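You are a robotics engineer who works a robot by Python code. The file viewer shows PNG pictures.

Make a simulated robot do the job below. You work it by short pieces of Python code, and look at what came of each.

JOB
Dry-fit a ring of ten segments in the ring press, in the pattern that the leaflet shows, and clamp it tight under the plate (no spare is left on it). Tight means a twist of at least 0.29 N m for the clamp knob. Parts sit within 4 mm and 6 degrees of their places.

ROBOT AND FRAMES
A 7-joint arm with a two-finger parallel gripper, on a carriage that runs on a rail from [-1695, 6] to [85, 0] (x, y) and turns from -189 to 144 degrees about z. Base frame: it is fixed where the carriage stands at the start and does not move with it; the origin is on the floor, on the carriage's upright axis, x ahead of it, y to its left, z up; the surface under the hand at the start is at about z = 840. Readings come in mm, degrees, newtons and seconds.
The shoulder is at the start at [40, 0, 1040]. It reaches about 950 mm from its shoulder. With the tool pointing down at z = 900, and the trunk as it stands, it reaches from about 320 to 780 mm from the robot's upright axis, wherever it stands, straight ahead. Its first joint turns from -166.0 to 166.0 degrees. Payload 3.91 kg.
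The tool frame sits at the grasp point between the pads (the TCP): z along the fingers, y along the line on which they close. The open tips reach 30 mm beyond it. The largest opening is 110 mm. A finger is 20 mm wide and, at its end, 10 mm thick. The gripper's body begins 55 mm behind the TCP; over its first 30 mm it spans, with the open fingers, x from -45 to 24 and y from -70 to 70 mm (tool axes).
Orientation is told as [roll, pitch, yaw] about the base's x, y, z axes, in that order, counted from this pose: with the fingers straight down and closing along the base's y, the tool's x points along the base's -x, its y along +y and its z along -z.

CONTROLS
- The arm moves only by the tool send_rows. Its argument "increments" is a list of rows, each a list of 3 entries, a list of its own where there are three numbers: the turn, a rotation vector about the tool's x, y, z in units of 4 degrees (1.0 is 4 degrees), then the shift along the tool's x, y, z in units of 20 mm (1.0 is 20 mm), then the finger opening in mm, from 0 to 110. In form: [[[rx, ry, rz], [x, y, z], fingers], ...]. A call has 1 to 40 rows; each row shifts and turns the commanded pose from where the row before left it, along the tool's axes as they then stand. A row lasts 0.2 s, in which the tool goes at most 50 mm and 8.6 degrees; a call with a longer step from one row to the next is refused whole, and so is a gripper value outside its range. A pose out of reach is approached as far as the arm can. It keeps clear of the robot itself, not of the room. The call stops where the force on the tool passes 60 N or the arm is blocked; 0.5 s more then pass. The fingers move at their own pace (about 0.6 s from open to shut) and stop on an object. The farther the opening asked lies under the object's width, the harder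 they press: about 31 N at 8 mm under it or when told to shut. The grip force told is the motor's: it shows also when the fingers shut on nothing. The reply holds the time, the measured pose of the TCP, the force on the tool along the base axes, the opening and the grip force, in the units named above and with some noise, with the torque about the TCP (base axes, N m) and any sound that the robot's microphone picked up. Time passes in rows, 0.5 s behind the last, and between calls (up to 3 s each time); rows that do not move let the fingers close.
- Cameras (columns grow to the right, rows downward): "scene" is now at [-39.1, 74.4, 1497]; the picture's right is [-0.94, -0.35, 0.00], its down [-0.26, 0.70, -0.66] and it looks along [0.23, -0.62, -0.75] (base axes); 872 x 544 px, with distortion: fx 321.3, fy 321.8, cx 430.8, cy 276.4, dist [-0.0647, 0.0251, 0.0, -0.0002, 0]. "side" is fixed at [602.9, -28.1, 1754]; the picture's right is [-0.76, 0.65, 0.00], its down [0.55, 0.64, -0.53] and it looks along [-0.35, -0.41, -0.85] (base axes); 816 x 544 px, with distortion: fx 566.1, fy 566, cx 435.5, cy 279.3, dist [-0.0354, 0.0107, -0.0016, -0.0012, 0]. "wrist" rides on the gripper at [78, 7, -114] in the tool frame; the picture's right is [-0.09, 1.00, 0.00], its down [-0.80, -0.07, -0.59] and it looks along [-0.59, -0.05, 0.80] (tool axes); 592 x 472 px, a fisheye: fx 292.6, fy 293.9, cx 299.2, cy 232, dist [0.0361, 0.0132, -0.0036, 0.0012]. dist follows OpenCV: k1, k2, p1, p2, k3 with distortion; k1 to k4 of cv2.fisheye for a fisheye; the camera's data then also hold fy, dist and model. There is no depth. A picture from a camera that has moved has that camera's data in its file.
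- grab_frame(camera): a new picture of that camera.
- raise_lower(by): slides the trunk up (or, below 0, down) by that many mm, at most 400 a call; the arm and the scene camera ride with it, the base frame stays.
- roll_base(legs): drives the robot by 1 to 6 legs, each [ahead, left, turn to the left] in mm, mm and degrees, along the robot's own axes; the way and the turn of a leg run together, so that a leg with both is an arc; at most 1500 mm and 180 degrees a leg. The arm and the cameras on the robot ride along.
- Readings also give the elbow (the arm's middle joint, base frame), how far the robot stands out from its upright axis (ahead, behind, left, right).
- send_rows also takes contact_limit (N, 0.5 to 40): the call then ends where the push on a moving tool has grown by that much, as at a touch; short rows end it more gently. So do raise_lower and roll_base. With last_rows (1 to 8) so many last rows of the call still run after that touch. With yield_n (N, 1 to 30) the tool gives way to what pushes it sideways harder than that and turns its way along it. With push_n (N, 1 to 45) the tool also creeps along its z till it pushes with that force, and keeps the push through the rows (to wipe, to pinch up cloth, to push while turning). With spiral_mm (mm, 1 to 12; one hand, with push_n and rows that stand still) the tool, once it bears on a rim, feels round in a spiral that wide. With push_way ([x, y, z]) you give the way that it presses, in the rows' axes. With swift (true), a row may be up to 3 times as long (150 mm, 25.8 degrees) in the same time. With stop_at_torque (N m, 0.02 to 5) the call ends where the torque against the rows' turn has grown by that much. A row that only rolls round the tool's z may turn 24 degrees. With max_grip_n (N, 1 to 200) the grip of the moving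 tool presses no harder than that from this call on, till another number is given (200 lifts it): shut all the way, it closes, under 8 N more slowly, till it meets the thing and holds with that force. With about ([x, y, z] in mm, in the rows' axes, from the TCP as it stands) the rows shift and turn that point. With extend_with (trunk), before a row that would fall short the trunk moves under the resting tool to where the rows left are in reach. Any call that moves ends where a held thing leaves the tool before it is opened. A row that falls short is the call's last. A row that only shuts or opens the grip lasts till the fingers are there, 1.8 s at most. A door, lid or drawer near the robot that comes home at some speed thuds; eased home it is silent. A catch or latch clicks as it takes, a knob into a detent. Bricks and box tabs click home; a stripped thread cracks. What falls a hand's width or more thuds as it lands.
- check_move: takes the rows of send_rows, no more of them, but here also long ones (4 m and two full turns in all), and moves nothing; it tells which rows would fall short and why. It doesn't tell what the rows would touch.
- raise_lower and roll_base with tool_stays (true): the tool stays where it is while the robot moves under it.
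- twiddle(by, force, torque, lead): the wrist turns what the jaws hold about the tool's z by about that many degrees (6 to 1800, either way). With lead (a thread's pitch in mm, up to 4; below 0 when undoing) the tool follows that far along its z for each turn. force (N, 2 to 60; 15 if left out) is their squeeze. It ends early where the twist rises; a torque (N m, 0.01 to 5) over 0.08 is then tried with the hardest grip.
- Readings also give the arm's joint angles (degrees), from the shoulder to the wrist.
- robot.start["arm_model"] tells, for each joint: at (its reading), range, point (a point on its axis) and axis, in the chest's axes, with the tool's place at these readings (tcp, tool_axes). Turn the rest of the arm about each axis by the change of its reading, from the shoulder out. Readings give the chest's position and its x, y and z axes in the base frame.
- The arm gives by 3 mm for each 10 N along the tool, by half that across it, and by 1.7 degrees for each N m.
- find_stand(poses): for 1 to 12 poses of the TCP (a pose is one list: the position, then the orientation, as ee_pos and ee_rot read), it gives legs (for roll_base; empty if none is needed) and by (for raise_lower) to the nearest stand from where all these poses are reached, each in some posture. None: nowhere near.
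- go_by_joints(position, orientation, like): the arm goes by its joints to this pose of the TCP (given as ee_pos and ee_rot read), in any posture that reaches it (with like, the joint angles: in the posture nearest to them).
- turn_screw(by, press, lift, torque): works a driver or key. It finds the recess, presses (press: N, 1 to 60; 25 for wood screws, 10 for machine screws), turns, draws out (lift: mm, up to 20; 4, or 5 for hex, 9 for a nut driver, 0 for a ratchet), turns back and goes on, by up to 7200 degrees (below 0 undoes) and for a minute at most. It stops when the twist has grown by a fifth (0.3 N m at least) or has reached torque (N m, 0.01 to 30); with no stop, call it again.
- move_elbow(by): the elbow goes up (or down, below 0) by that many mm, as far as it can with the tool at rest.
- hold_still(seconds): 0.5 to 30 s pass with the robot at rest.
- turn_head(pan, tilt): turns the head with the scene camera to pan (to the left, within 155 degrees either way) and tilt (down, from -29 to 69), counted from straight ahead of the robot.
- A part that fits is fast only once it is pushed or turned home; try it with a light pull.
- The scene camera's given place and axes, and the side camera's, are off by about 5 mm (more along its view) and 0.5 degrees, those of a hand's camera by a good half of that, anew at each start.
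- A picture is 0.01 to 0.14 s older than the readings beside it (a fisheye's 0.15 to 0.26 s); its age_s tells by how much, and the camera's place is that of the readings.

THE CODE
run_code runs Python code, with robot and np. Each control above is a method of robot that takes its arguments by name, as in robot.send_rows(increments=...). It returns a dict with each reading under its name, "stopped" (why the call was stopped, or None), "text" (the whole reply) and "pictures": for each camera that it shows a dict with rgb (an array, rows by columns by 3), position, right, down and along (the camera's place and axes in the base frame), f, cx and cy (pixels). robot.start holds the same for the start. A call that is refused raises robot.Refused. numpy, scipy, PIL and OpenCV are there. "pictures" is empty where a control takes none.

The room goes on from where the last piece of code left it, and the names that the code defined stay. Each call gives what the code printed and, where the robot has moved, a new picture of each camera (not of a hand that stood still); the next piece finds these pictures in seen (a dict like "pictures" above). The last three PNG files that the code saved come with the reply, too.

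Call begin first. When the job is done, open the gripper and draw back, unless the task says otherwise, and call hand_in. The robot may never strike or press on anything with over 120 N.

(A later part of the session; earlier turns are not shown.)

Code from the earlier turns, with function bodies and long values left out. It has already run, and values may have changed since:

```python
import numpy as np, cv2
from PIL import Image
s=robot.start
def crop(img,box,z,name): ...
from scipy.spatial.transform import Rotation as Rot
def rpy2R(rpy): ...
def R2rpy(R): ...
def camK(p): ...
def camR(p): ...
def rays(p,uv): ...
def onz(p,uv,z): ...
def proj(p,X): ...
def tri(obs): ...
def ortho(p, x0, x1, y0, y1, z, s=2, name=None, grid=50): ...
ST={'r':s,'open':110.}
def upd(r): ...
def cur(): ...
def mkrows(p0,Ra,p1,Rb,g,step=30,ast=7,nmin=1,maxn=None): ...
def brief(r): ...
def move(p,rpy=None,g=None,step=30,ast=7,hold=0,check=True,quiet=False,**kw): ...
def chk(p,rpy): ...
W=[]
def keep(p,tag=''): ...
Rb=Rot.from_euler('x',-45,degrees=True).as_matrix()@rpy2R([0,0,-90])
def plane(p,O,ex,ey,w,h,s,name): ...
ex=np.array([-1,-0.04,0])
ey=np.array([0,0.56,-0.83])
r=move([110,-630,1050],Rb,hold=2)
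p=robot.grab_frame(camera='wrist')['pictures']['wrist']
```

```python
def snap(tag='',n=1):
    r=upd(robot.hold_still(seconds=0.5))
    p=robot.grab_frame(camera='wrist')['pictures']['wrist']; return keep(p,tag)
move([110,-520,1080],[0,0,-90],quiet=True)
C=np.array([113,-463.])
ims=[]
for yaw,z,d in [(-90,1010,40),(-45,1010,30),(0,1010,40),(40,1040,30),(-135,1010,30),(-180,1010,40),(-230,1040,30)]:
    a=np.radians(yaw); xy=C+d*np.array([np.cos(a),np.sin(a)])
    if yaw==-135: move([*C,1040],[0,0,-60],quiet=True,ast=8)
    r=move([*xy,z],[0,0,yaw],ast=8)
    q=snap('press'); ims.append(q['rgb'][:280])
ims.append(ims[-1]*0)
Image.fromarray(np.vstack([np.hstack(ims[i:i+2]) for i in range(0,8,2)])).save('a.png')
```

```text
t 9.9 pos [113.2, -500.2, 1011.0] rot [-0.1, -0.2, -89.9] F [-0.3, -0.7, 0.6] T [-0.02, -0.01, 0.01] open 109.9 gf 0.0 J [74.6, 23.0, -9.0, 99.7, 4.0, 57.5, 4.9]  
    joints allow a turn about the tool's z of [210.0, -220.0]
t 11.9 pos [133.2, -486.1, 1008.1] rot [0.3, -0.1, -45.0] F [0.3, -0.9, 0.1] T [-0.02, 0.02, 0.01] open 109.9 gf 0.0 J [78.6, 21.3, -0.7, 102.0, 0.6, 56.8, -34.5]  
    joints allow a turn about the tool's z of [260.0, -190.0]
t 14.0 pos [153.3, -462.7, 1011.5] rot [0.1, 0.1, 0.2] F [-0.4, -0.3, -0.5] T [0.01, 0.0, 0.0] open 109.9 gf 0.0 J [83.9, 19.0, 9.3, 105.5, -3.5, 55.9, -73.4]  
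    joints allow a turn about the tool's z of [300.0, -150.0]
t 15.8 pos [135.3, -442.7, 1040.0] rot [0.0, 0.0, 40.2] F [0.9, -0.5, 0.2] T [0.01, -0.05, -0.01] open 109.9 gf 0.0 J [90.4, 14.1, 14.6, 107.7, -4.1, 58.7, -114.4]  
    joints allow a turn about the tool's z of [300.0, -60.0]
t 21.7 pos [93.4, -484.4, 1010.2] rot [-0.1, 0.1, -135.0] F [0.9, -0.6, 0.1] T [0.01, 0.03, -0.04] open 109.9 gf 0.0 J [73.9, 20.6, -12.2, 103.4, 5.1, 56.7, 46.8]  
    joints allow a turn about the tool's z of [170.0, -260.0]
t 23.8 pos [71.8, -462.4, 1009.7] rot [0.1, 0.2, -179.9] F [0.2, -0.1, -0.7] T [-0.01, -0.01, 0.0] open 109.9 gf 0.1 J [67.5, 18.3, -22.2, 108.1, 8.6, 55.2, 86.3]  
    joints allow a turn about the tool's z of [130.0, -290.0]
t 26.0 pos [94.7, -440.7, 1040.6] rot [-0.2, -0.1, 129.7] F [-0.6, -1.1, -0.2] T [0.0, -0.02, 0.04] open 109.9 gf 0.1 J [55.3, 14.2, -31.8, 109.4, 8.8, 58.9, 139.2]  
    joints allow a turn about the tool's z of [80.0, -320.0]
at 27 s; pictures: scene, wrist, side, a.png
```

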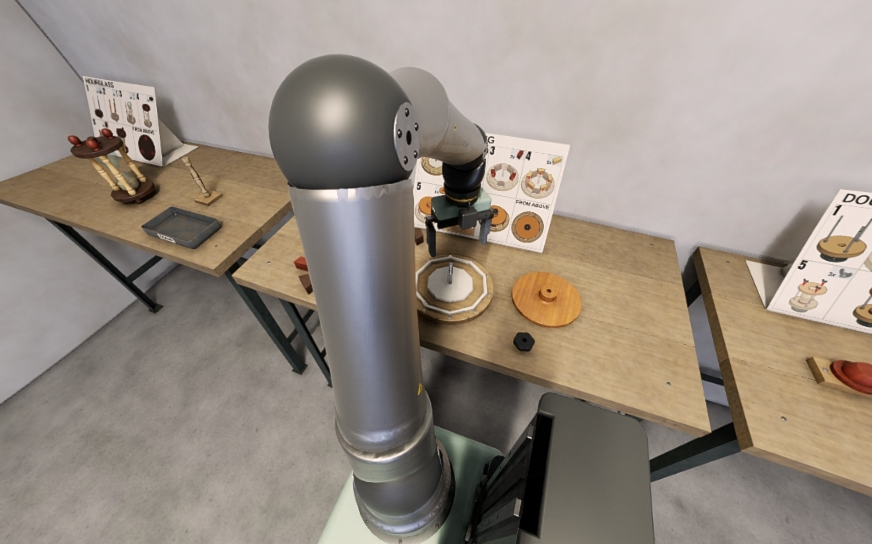

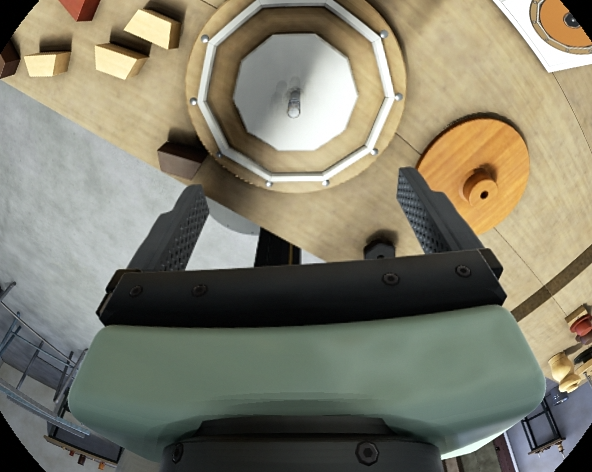

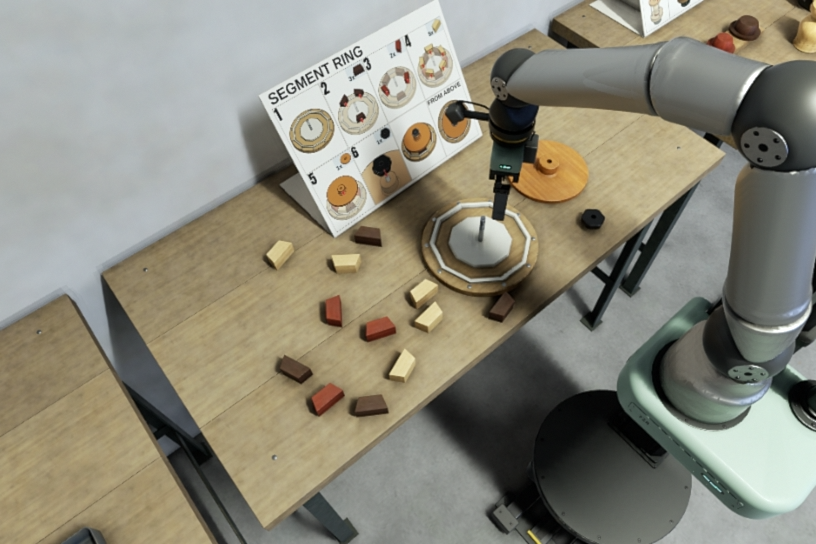

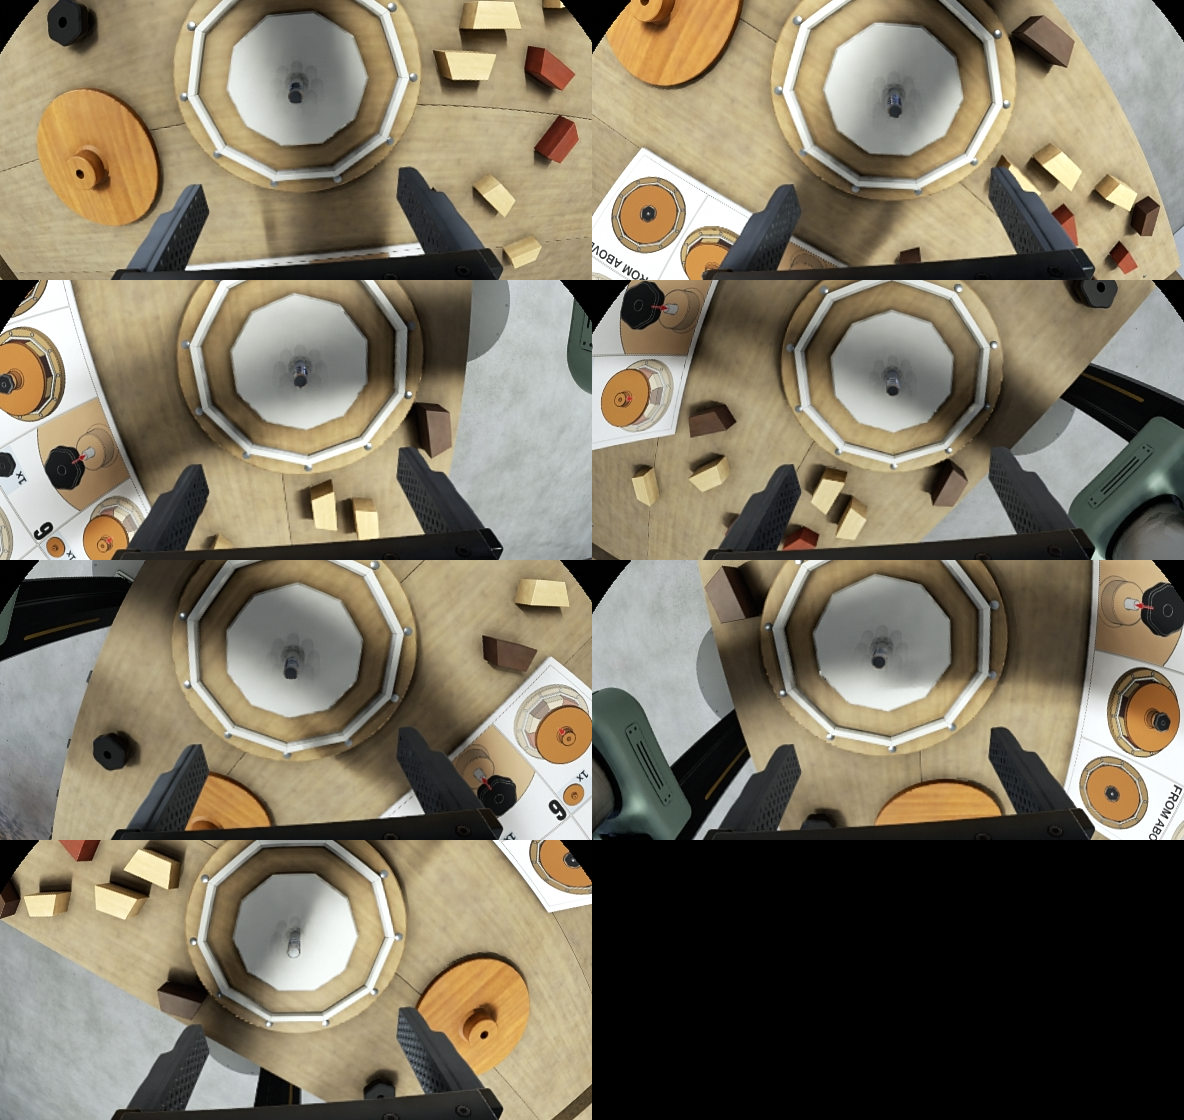

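```python
ims=[]
for xyz,yaw in [((190,-470,1000),-180),((330,-420,1000),-180),((440,-520,1000),-135),((330,-600,1020),-90),((470,-450,1000),-90),((300,-440,1000),-90),((330,-420,1000),-20),((113,-400,1000),-90)]:
    r=move(xyz,[0,0,yaw],ast=8)
    q=snap('seg'); ims.append(q['rgb'][:280])
Image.fromarray(np.vstack([np.hstack(ims[i:i+2]) for i in range(0,8,2)])).save('a.png')
for q in W:
    print(q['tag'],np.round(q['Rt'].T@(q['position']-q['tcp']),1),np.round(Rot.from_matrix(q['Rt'].T@camR(q)).as_rotvec(degrees=True),2))
```

```text
t 28.4 pos [189.2, -469.7, 999.6] rot [0.5, -0.1, -179.7] F [0.0, 0.2, 0.0] T [0.01, 0.01, 0.01] open 109.9 gf 0.1 J [57.9, 22.5, -17.8, 103.3, 7.8, 55.0, 101.0]  
    joints allow a turn about the tool's z of [110.0, -330.0]
t 30.3 pos [330.6, -419.6, 999.3] rot [0.0, 0.1, -180.0] F [0.1, -0.6, 0.6] T [0.0, -0.02, -0.01] open 109.9 gf 0.2 J [44.5, 24.5, -13.7, 99.5, 6.8, 56.8, 119.2]  
    joints allow a turn about the tool's z of [100.0, -340.0]
t 32.4 pos [439.9, -519.8, 1000.1] rot [-0.5, 0.2, -134.8] F [-0.2, 0.0, 0.3] T [0.05, -0.01, 0.0] open 109.9 gf 0.0 J [50.5, 46.7, -4.0, 60.1, 3.1, 73.7, 80.6]  
    joints allow a turn about the tool's z of [100.0, -280.0]
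t 34.5 pos [330.6, -600.0, 1020.6] rot [0.4, -0.2, -89.9] F [0.0, -0.6, 0.7] T [0.0, 0.02, -0.01] open 109.9 gf 0.1 J [67.0, 47.5, 5.8, 55.6, -4.1, 76.7, 27.8]  
    joints allow a turn about the tool's z of [160.0, -220.0]
t 36.8 pos [468.1, -449.7, 998.9] rot [-0.4, -0.1, -90.1] F [0.2, -0.3, -0.2] T [0.0, 0.03, -0.03] open 109.9 gf 0.0 J [49.5, 40.4, 5.5, 72.0, -4.2, 68.0, 46.5]  
    joints allow a turn about the tool's z of [150.0, -240.0]
t 38.9 pos [301.9, -441.8, 1000.1] rot [0.1, 0.2, -89.8] F [-0.5, 0.1, -1.2] T [0.0, 0.01, -0.01] open 109.9 gf 0.2 J [63.8, 24.4, 5.5, 99.0, -2.4, 56.8, 32.2]  
    joints allow a turn about the tool's z of [190.0, -250.0]
t 41.6 pos [327.7, -419.7, 999.9] rot [0.1, 0.2, -19.9] F [0.4, 0.9, -1.3] T [-0.03, -0.01, -0.01] open 109.9 gf 0.0 J [71.2, 25.0, 20.2, 99.6, -10.1, 57.3, -27.4]  
    joints allow a turn about the tool's z of [260.0, -180.0]
t 44.3 pos [113.6, -398.8, 1000.2] rot [0.1, -0.1, -90.2] F [-0.5, -0.2, -0.2] T [0.02, 0.0, 0.01] open 109.9 gf 0.1 J [80.1, 10.3, 0.6, 119.6, 0.1, 50.0, 10.5]  
    joints allow a turn about the tool's z of [170.0, -190.0]
high [  78.3    6.2 -111.8] [-27.62 -30.13  91.59]
leaf [  78.7    7.9 -114.2] [-27.61 -30.08  91.52]
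leaf2 [  78.3    7.8 -114.1] [-27.67 -30.09  91.58]
press [  77.     7.  -112.8] [-27.48 -30.21  91.51]
press [  77.6    8.1 -114.9] [-27.61 -30.32  91.5 ]
press [  77.5    7.8 -113.5] [-27.81 -30.26  91.41]
press [  77.5    6.8 -114.3] [-27.68 -30.28  91.51]
press [  78.4    6.3 -114.2] [-27.57 -30.15  91.52]
press [  79.2    7.2 -113.9] [-27.56 -30.04  91.36]
press [  78.9    7.3 -112.9] [-27.58 -30.17  91.52]
seg [  78.1    6.5 -113.5] [-27.64 -30.11  91.3 ]
seg [  78.9    6.4 -114.6] [-27.63 -30.09  91.46]
seg [  78.     7.5 -114.5] [-27.65 -30.09  91.68]
seg [  79.     7.1 -113.3] [-27.57 -30.18  91.47]
seg [  77.9    6.3 -114.1] [-27.57 -30.08  91.27]
seg [  77.8    4.8 -114.4] [-27.73 -29.93  91.41]
seg [  78.3    7.7 -112.8] [-27.69 -29.98  91.55]
seg [  77.5    7.6 -113. ] [-27.65 -29.99  91.32]
at 45 s; pictures: scene, wrist, side, a.png
```

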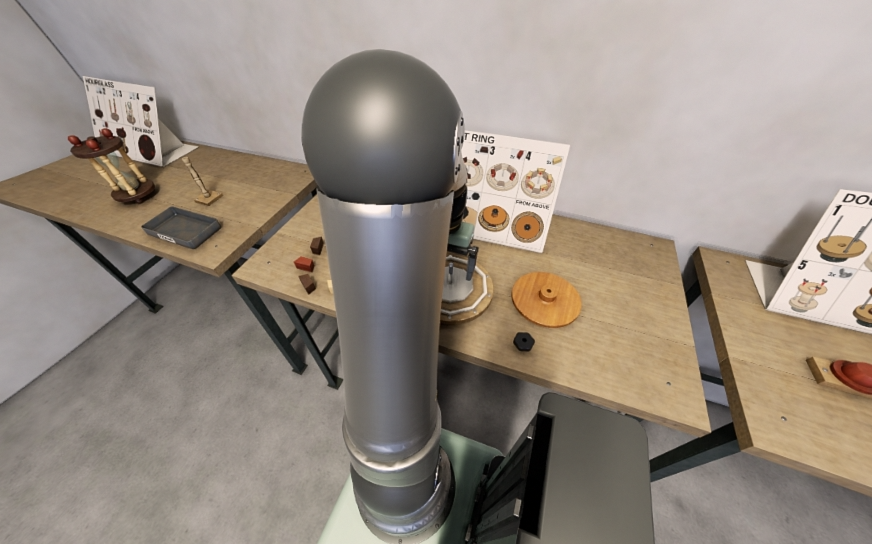

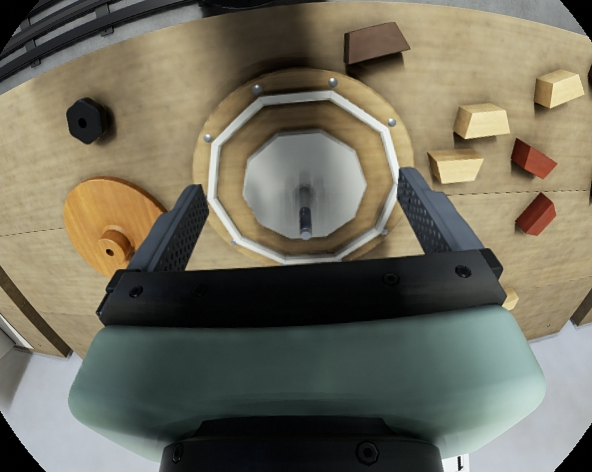

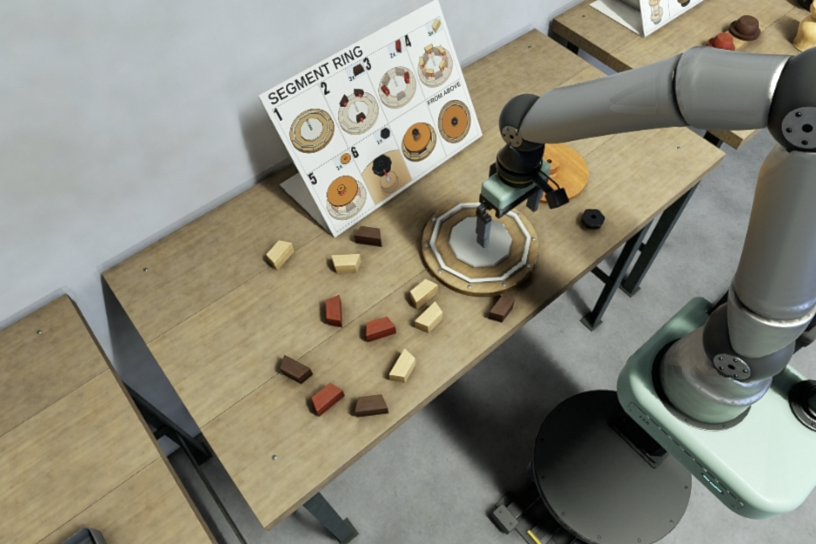

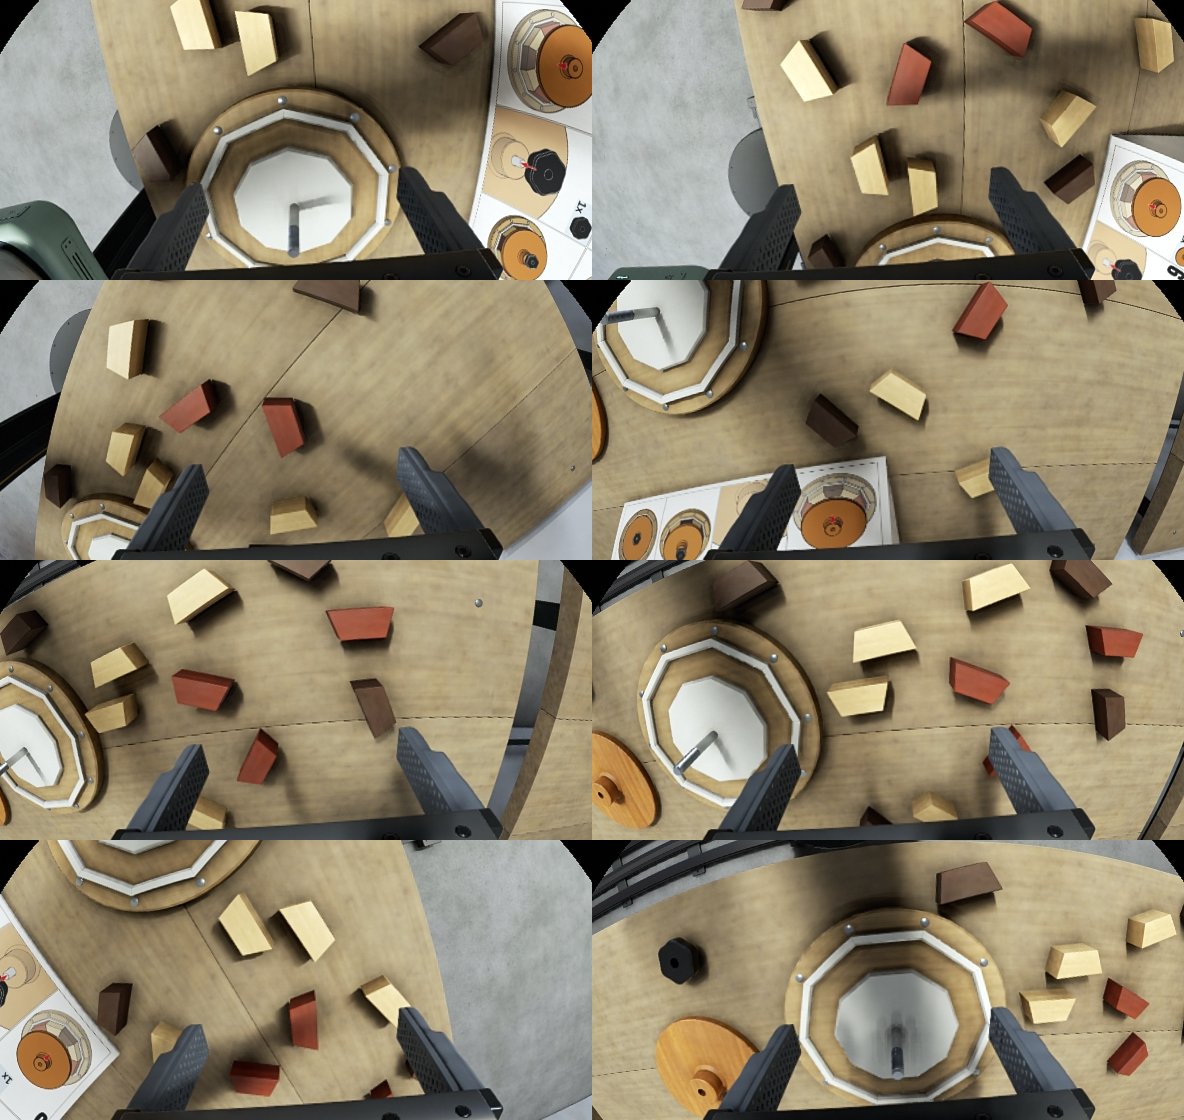

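```python
for i in range(3):
    p=robot.grab_frame(camera='wrist')['pictures']['wrist']; print(p['position'],p['along'])
ims=[]
for i in [3,4,5,6,7,8,9,10,15,17,13,16]:
    im=ortho(W[i],-10,240,-590,-340,858,1.5,grid=0); ims.append(im)
Image.fromarray(np.vstack([np.hstack(ims[i:i+4]) for i in range(0,12,4)])).save('a.png')
crop(W[17]['rgb'],(180,50,430,270),5,'b.png')
crop(W[15]['rgb'],(30,40,350,270),4,'c.png')
```

```text
[ 121.3 -321.3 1113. ] [-0.0488 -0.5928 -0.8038]
[ 121.3 -321.3 1113. ] [-0.0488 -0.5928 -0.8038]
[ 121.3 -321.3 1113. ] [-0.0488 -0.5928 -0.8038]
at 45 s; pictures: a.png, b.png, c.png
```

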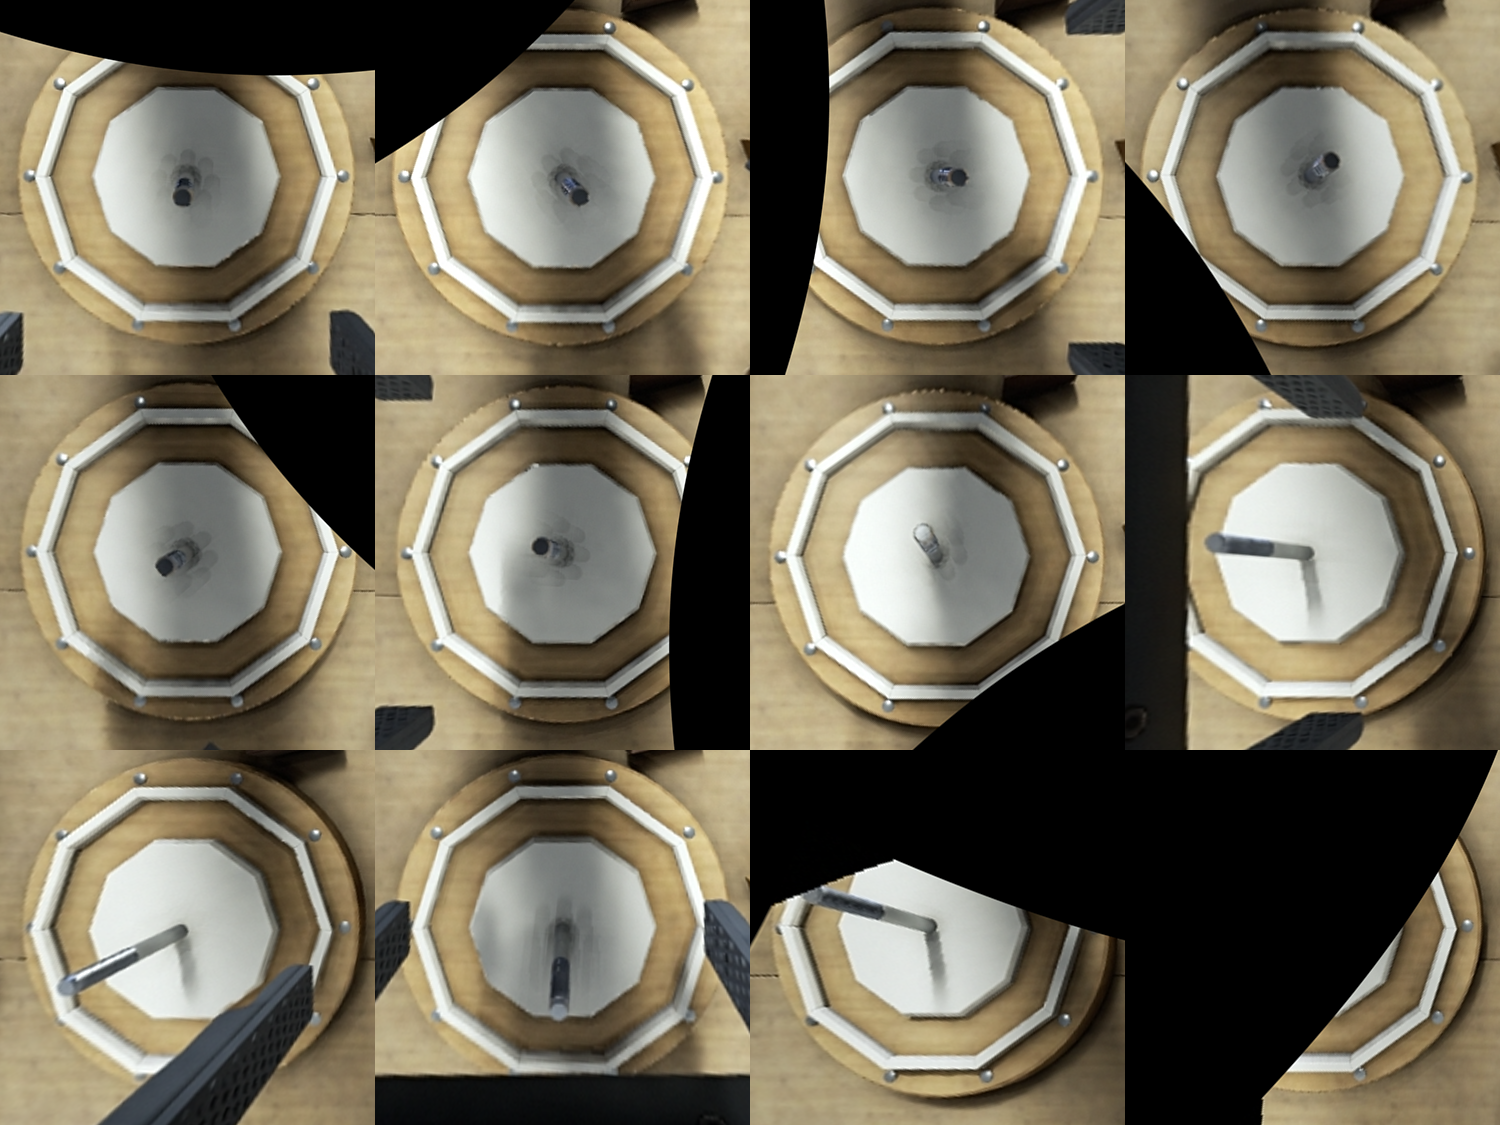

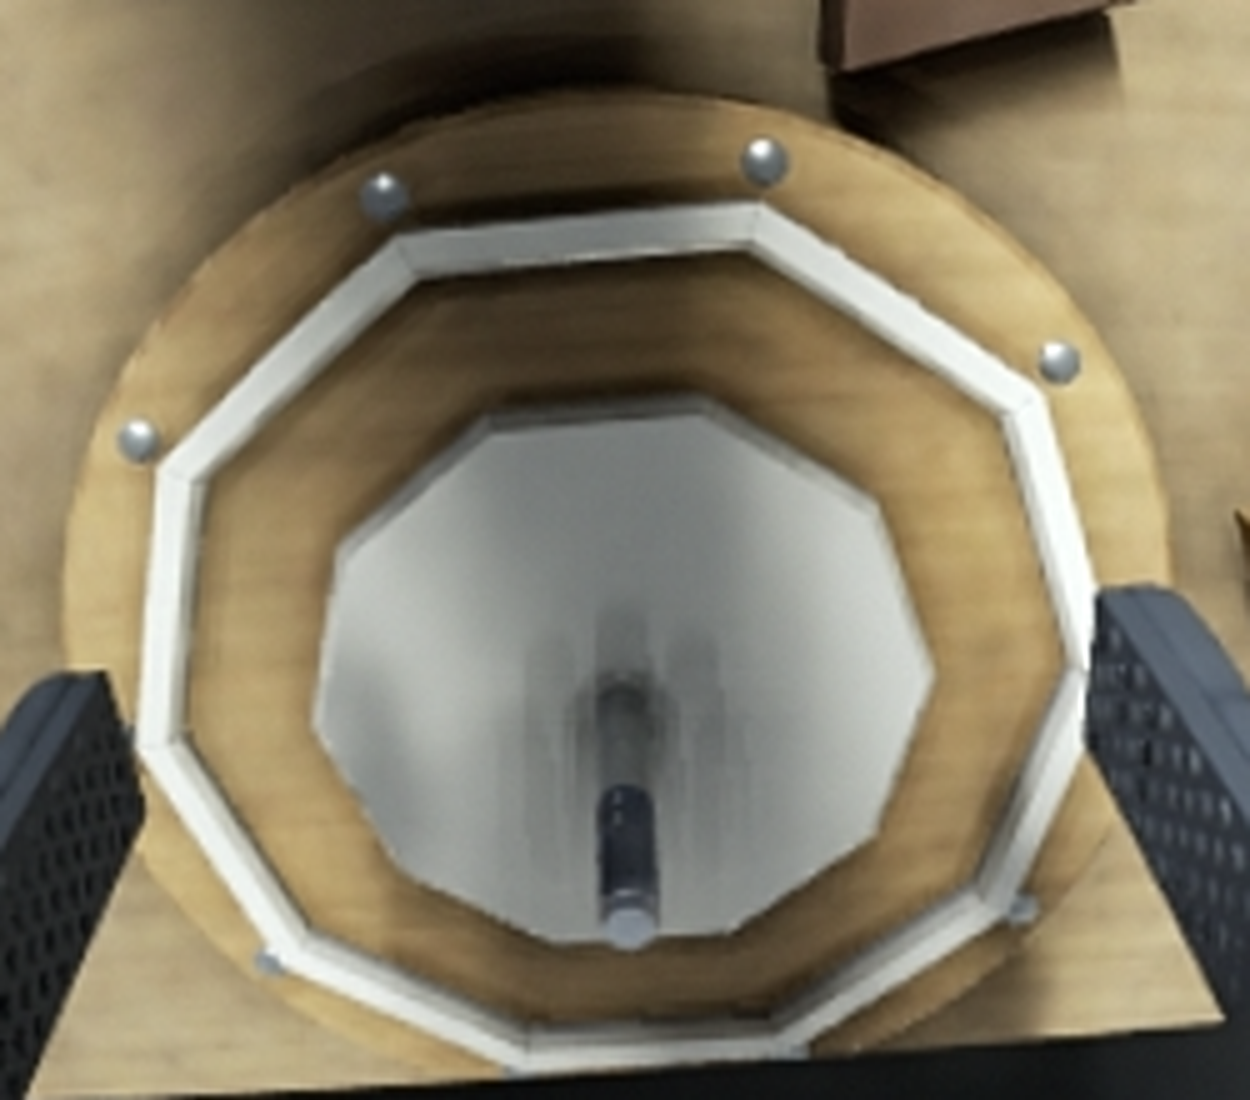

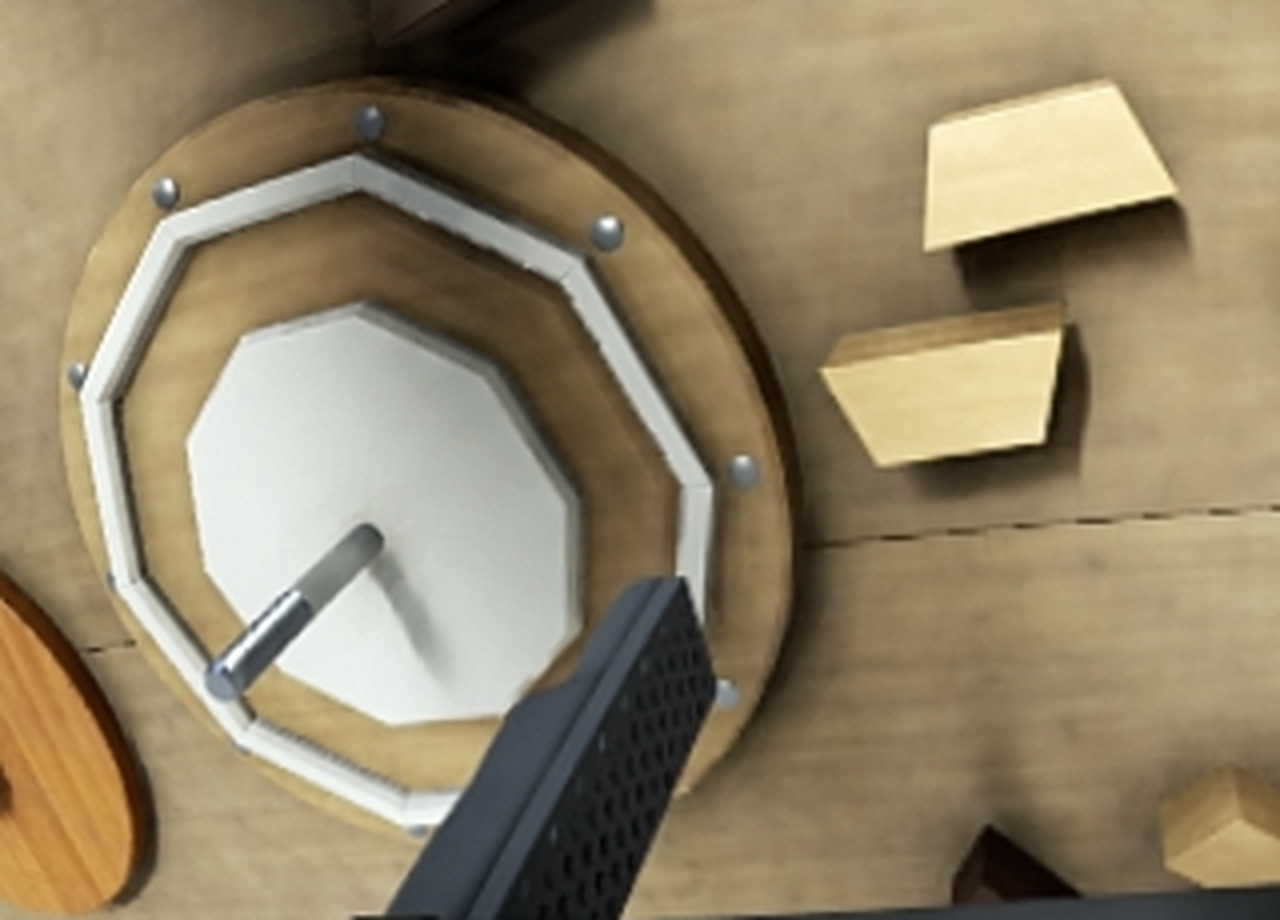

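```python
from scipy.optimize import least_squares
from scipy import ndimage as ndi
def fingermask(p):
    m=np.ones(p['rgb'].shape[:2],np.uint8)
    cv2.fillPoly(m,[np.array([(0,472),(0,330),(95,300),(110,262),(150,215),(188,178),(206,178),(214,212),(192,264),(418,250),(392,205),(394,163),(420,163),(452,195),(480,243),(505,243),(520,300),(592,330),(592,472)])],0)
    yy,xx=np.mgrid[:472,:592]; m[np.hypot(xx-299,yy-232)>335]=0
    m[:3]=0;m[:,:3]=0;m[:,-3:]=0
    return m
FM=fingermask(W[3])
def findscrews(p,c=(114,-458),z=858,Rr=104,a0=0):
    out={}
    for k in range(10):
        a=np.radians(36*k+a0); X=np.array([c[0]+Rr*np.cos(a),c[1]+Rr*np.sin(a),z])
        u=proj(p,X)[0]
        if not(8<u[0]<584 and 8<u[1]<460) or not FM[int(u[1])-5:int(u[1])+6,int(u[0])-5:int(u[0])+6].all(): continue
        S=5;h=9
        im=ortho(p,X[0]-h,X[0]+h,X[1]-h,X[1]+h,z,S,grid=0).astype(float)
        g=(im[...,2]+3)/(im[...,0]+3); g=np.clip((g-0.62)/0.3,0,1)
        yy,xx=np.mgrid[-26:27,-26:27]; rr=np.hypot(xx,yy)/S
        out_=(xx*np.cos(a)-yy*np.sin(a))/S>-2.5
        T=(rr<3.3)/np.sum(rr<3.3)-((rr>3.8)&(rr<5.2)&out_)/np.sum((rr>3.8)&(rr<5.2)&out_)
        sc=cv2.filter2D(g,-1,T); sc[:20]=sc[-20:]=0; sc[:,:20]=sc[:,-20:]=0
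        j,i=np.unravel_index(sc.argmax(),sc.shape)
        if sc.max()<0.6: continue
        Y=np.array([X[0]-h+i/S,X[1]+h-j/S,z])
        # skip screws partly hidden by the rim
        v=np.array(p['position'])-X; inward=-(v[0]*np.cos(a)+v[1]*np.sin(a))/v[2]
        if inward>0.42: continue
        out[k]=proj(p,Y)[0]
    return out
obs=[]
for i,q in enumerate(W):
    if q['tag'].startswith('leaf'): continue
    o=findscrews(q); print(i,list(o))
    obs+=[(i,k,u) for k,u in o.items()]
def corr(q,x,d=None):
    R=camR(q); R2=R@Rot.from_rotvec(x[3:6],degrees=True).as_matrix(); pos=np.array(q['position'])+R@x[:3]
    if d is not None: pos=pos+d[:3]; R2=Rot.from_rotvec(d[3:],degrees=True).as_matrix()@R2
    o=dict(q); o['position']=pos;o['right'],o['down'],o['along']=R2.T; return o
def res(x):
    r=[];cs={}
    for i,k,u in obs:
        if i not in cs: cs[i]=corr(W[i],x)
        a=np.radians(36*k+x[10]);X=[x[6]+x[9]*np.cos(a),x[7]+x[9]*np.sin(a),x[8]]
        r+=list(proj(cs[i],X)[0]-u)
    return np.r_[r,x[:3]/3*0.6,x[3:6]/0.3*0.6]
f=least_squares(res,np.r_[np.zeros(6),114,-458,858,104,0],loss='soft_l1')
print(np.round(f.x,2),np.std(f.fun))
rr=f.fun[:-6].reshape(-1,2)
for i in sorted(set(o[0] for o in obs)):
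    m=[j for j,o in enumerate(obs) if o[0]==i]; print(i,np.round(rr[m].mean(0),2),np.round(rr[m].std(0),2))
print(np.round(np.sqrt(np.diag(np.linalg.inv(f.jac.T@f.jac)))*0.6,2))
```

```text
0 [2, 3]
3 [0, 1, 5]
4 [1, 2, 5, 6]
5 [3, 7]
6 [3, 7, 8, 9]
7 [3, 9]
8 [2, 7, 8]
9 [0, 1, 6, 7]
10 [0, 1, 9]
11 [0, 1]
12 [1]
13 [7, 8, 9]
14 [0, 1, 2]
15 [0, 1, 2, 3]
16 [0, 9]
17 [2, 3, 4]
[ 6.0000e-02 -7.5000e-01 -6.8000e-01 -4.3000e-01 -2.0000e-01  1.1000e-01
  1.1377e+02 -4.5807e+02  8.5738e+02  1.0567e+02 -1.0000e-01] 0.5983179795227686
0 [0.66 0.45] [0.25 0.12]
3 [0.76 0.18] [0.15 0.17]
4 [ 0.58 -0.54] [0.19 0.25]
5 [-0.54 -0.88] [0.03 0.16]
6 [-0.29 -0.8 ] [0.27 0.34]
7 [0.06 0.81] [0.48 0.33]
8 [-0.4   0.27] [0.22 0.11]
9 [-1.11  0.82] [0.23 0.08]
10 [ 0.43 -0.5 ] [0.4  0.42]
11 [0.32 0.46] [0.2  0.02]
12 [0.86 0.54] [0. 0.]
13 [-0.   -0.11] [0.27 0.5 ]
14 [-0.18 -0.42] [0.23 0.07]
15 [ 0.11 -0.51] [0.22 0.23]
16 [-0.39  0.68] [0.06 0.08]
17 [-0.13  0.74] [0.06 0.33]
[0.61 1.89 2.48 0.15 0.1  0.07 0.14 0.14 3.06 0.14 0.07]
at 45 s; pictures: none, as the robot has not moved
```

```python
CAL=f.x[:6].copy()
def cc(q): return corr(q,CAL)
ortho(cc(W[15]),130,600,-560,-290,860,3,'a.png')
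ortho(cc(W[14]),230,600,-600,-290,860,3,'b.png')
ortho(cc(W[13]),200,520,-760,-480,860,3,'c.png')
```

```text
at 45 s; pictures: a.png, b.png, c.png
```

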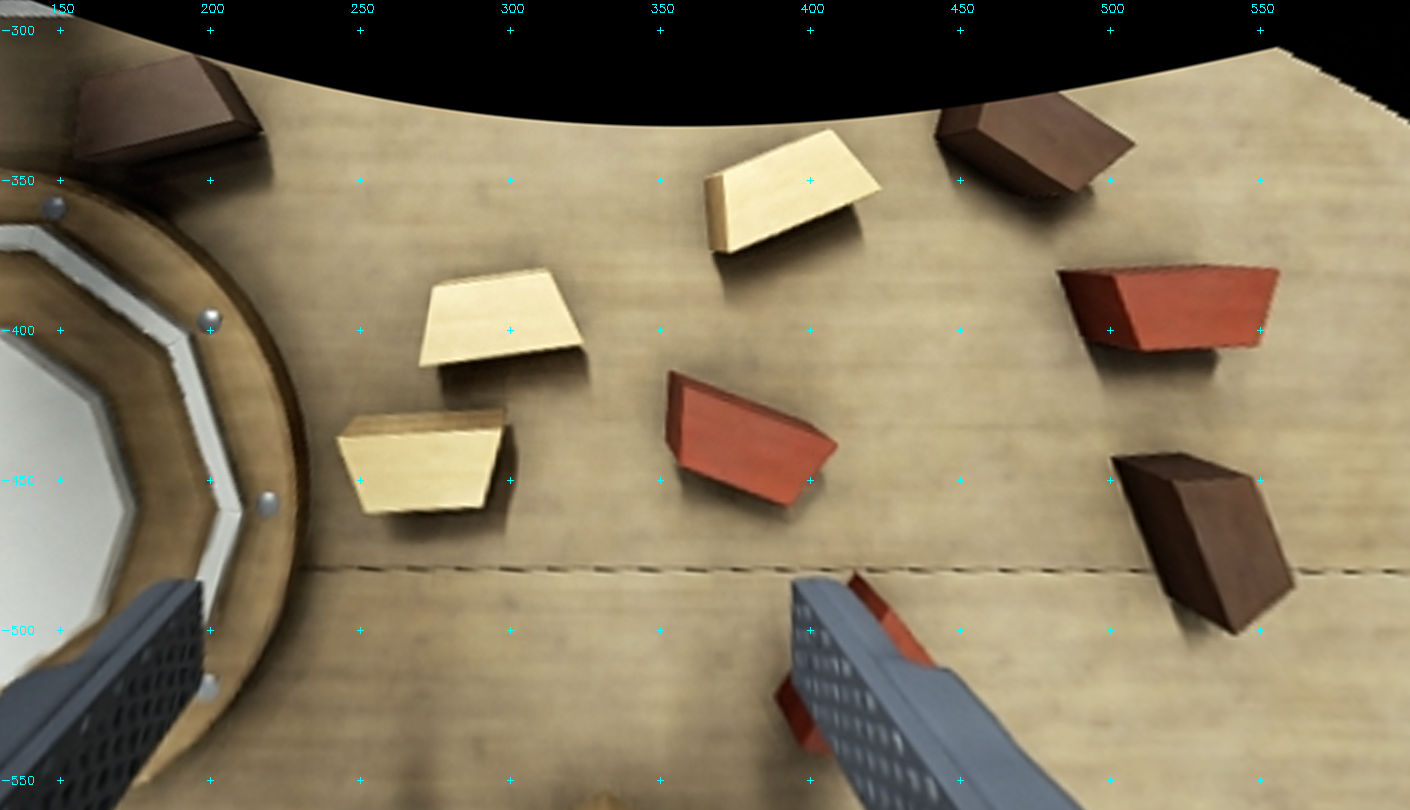

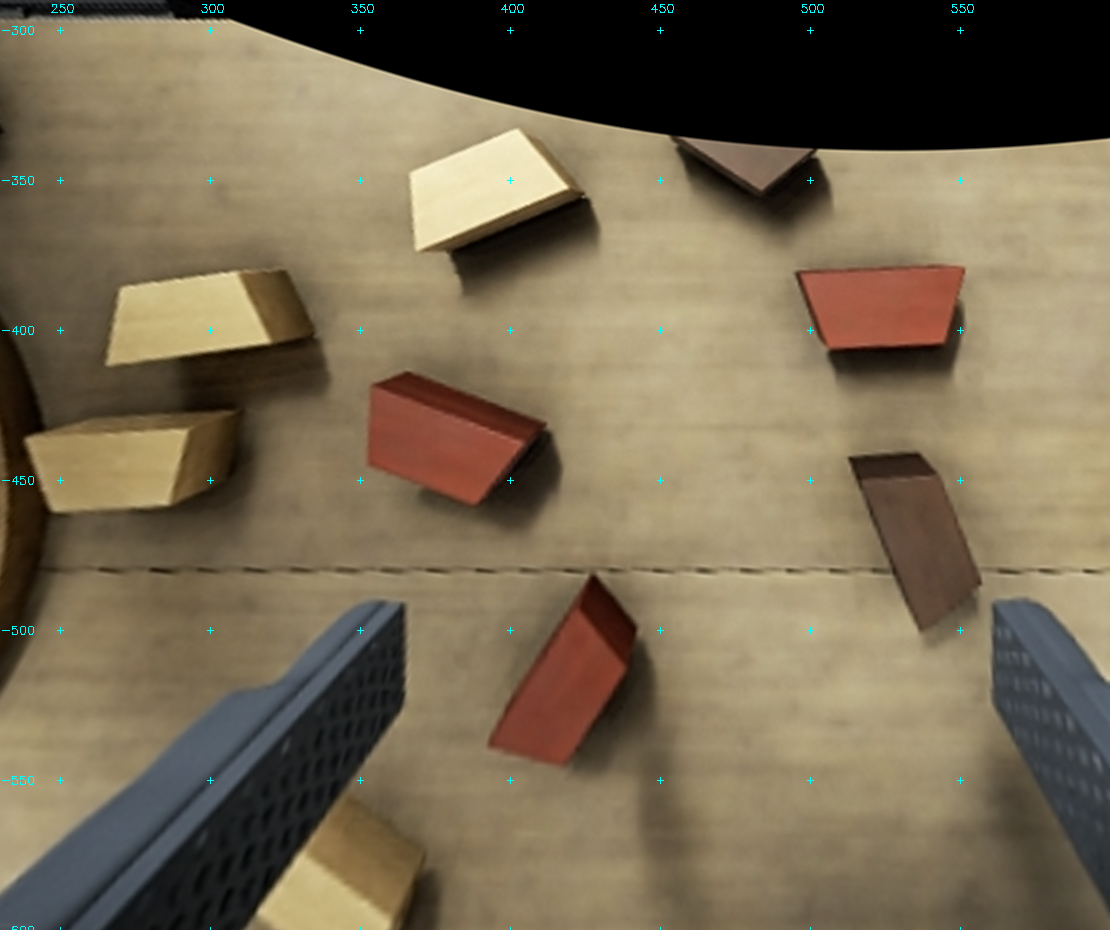

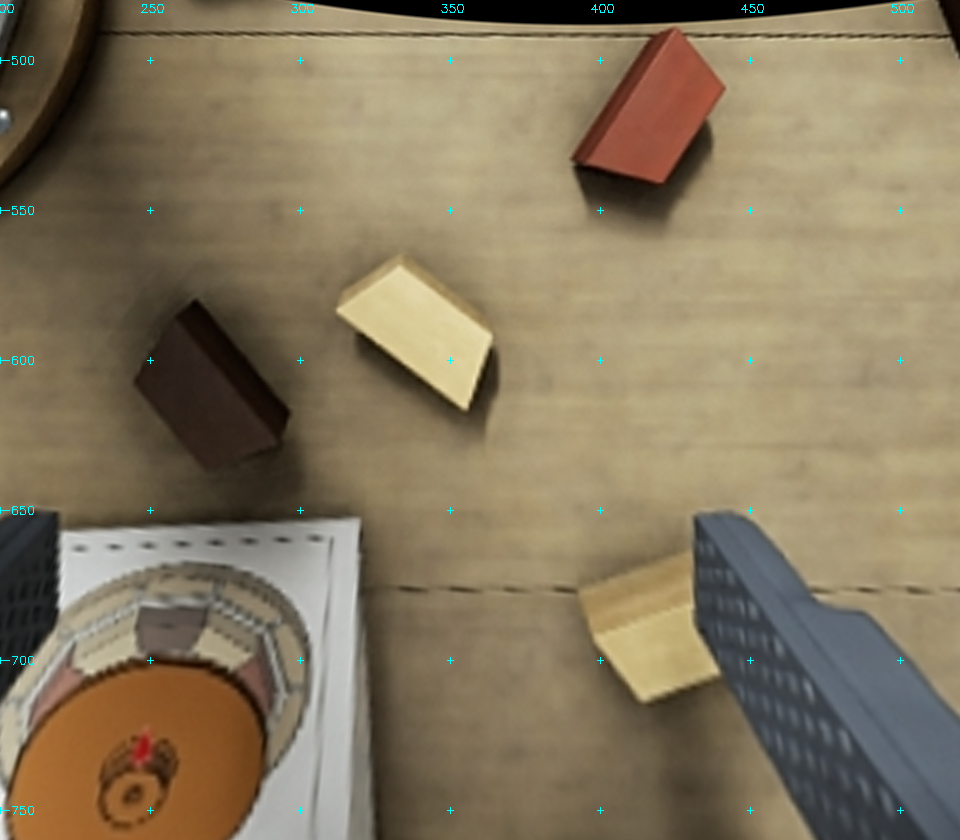

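```python
T18=np.tan(np.radians(18))
def segcorn(x,y,phi,zt,L=46.,w=26.,h=25.,t1=T18,t2=T18):
    a=np.radians(phi);n=np.array([np.cos(a),np.sin(a),0]);t=np.array([-np.sin(a),np.cos(a),0]);c=np.array([x,y,zt])
    top=np.array([c+n*w/2-t*(L/2+w/2*t1),c+n*w/2+t*(L/2+w/2*t2),c-n*w/2+t*(L/2-w/2*t2),c-n*w/2-t*(L/2-w/2*t1)])
    return np.vstack([top,top-[0,0,h]])
def segedges(V,cam,bottom=True):
    E=[(i,(i+1)%4) for i in range(4)]
    if bottom:
        for i in range(4):
            j=(i+1)%4;d=V[j]-V[i];n=np.array([d[1],-d[0],0]);n/=np.linalg.norm(n);v=cam-V[i];v/=np.linalg.norm(v)
            if n@v>0.3: E.append((i+4,j+4))
    return E
def lab(q):
    if '_g' not in q:
        g=np.sqrt(q['rgb'].astype(np.float32)/255); q['_g']=cv2.GaussianBlur(g,(0,0),0.6)
    return q['_g']
def edgesearch(q,P,D,rng,mask=None,minstr=0.02):
    # P: 3d points, D: 3d tangents -> image points, normals, ok
    u=proj(q,P);t=proj(q,P+D*0.5)-u;t/=np.linalg.norm(t,axis=1,keepdims=True)+1e-9;n=np.c_[-t[:,1],t[:,0]]
    ss=np.arange(-rng-0.5,rng+0.51,0.25);g=lab(q);prof=0
    for k in(-1,0,1):
        X=(u[:,None]+k*t[:,None]+ss[None,:,None]*n[:,None]).astype(np.float32)
        prof=prof+cv2.remap(g,X[...,0],X[...,1],cv2.INTER_CUBIC)/3
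    gr=np.linalg.norm(prof[:,4:]-prof[:,:-4],axis=2);s2=ss[2:-2]
    j=(gr*np.exp(-0.5*(s2/(rng*0.9))**2)).argmax(1)
    for _ in range(4):
        jj=np.clip(j,1,len(s2)-2);ar=np.arange(len(j));j=jj+np.argmax(np.stack([gr[ar,jj-1],gr[ar,jj],gr[ar,jj+1]]),0)-1
    ok=(j>0)&(j<len(s2)-1)&(gr[ar,j]>minstr);jj=np.clip(j,1,len(s2)-2)
    a,b,c=gr[ar,jj-1],gr[ar,jj],gr[ar,jj+1];off=s2[jj]+0.25*np.clip(0.5*(a-c)/(a-2*b+c-1e-9),-1,1)
    H,Wd=g.shape[:2];ins=(u[:,0]>3)&(u[:,0]<Wd-4)&(u[:,1]>3)&(u[:,1]<H-4)
    if mask is not None: ins&=mask[np.clip(u[:,1].astype(int),0,H-1),np.clip(u[:,0].astype(int),0,Wd-1)]>0
    return u+off[:,None]*n,n,ok&ins
def fitmodel(model,x0,views,rngs=(4,3,2,1.5),prior=None,mask=None,scale=0.5):
    x=np.array(x0,float)
    for rng in rngs:
        data=[]
        for q in views:
            P,D,key=model(x,q,None)
            if len(P)==0: continue
            u,n,ok=edgesearch(q,P,D,rng,q.get('mask',FM if q['model']=='fisheye' else None))
            if ok.sum()>3: data.append((q,key,u,n,ok))
        def rs(x):
            r=[((proj(q,model(x,q,key)[0])-u)*n).sum(1)[ok] for q,key,u,n,ok in data]
            if prior is not None: r.append(prior(x))
            return np.concatenate(r)
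        f=least_squares(rs,x,loss='cauchy',f_scale=scale,x_scale=1.0);x=f.x
    return x,len(f.fun),float(np.median(np.abs(f.fun)))
FR=np.linspace(0.12,0.88,8)
def segpts(V,E):
    P=np.vstack([V[i]+FR[:,None]*(V[j]-V[i]) for i,j in E]);D=np.vstack([np.tile((V[j]-V[i])/np.linalg.norm(V[j]-V[i]),(len(FR),1)) for i,j in E]);return P,D
def segmodel_full(x,q,key):
    V=segcorn(*x)
    if key is None: key=segedges(V,np.array(q['position']))
    return (*segpts(V,key),key)
SEG=dict(L1=(296,-395,-82.6),L2=(270,-446,93),L3=(394,-353,-67),L4=(339,-589,-127.5),L5=(423,-690,110),R1=(379,-437,69),R2=(522,-392,92),R3=(417,-517,147),D1=(184,-326,-75),D3=(534,-470,-158),D4=(270,-611,39))
V_=[cc(q) for q in W if not q['tag'].startswith('leaf')]
def near(views,c,dm=400): return [q for q in views if np.linalg.norm(np.array(q['position'])-[c[0],c[1],865])<dm]
for k,v in SEG.items():
    x0=np.r_[v,866,46,26,25,T18,T18]
    x,n,e=fitmodel(segmodel_full,x0,near(V_,v),prior=lambda x:(x-x0)*[0,0,0,.05,.05,.05,.05,3,3])
    print(k,np.round(x[:7],1),np.round(np.degrees(np.arctan(x[7:])),1),n,round(e,2))
ortho(cc(W[0]),130,600,-560,-290,865,3,'a.png')
```

```text
L1 [ 295.5 -394.   -82.4  866.1   45.8   25.3   26.6] [18.1 18.5] 383 0.39
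L2 [ 271.3 -444.1   93.   866.3   46.5   25.4   27.4] [18.5 17.9] 374 0.32
L3 [ 392.  -351.3  -67.7  864.8   46.8   24.9   26.8] [18.4 18.3] 213 0.24
L4 [ 341.4 -588.5 -127.3  866.2   46.4   24.9   27. ] [18.5 18. ] 253 0.33
L5 [ 426.3 -692.5  109.   865.    45.8   25.3   26.4] [18.  18.6] 70 0.22
R1 [ 377.4 -437.8   69.8  865.7   46.2   24.2   26.7] [17.9 17.6] 299 0.27
R2 [ 522.3 -391.4   91.7  868.1   47.3   26.    26.8] [18.3 19. ] 89 0.26
R3 [ 419.3 -518.4  146.8  864.7   46.3   24.9   26.4] [18.6 18.3] 174 0.22
D1 [ 182.3 -324.2  -76.8  866.3   45.1   25.4   32.3] [15.2 18.2] 299 0.43
D3 [ 536.3 -468.7 -158.8  866.8   46.8   25.9   25.7] [17.2 18.7] 121 0.2
D4 [ 268.  -611.3   39.4  867.    46.3   24.1   26. ] [17.7 18.7] 249 0.3
at 45 s; pictures: a.png
```

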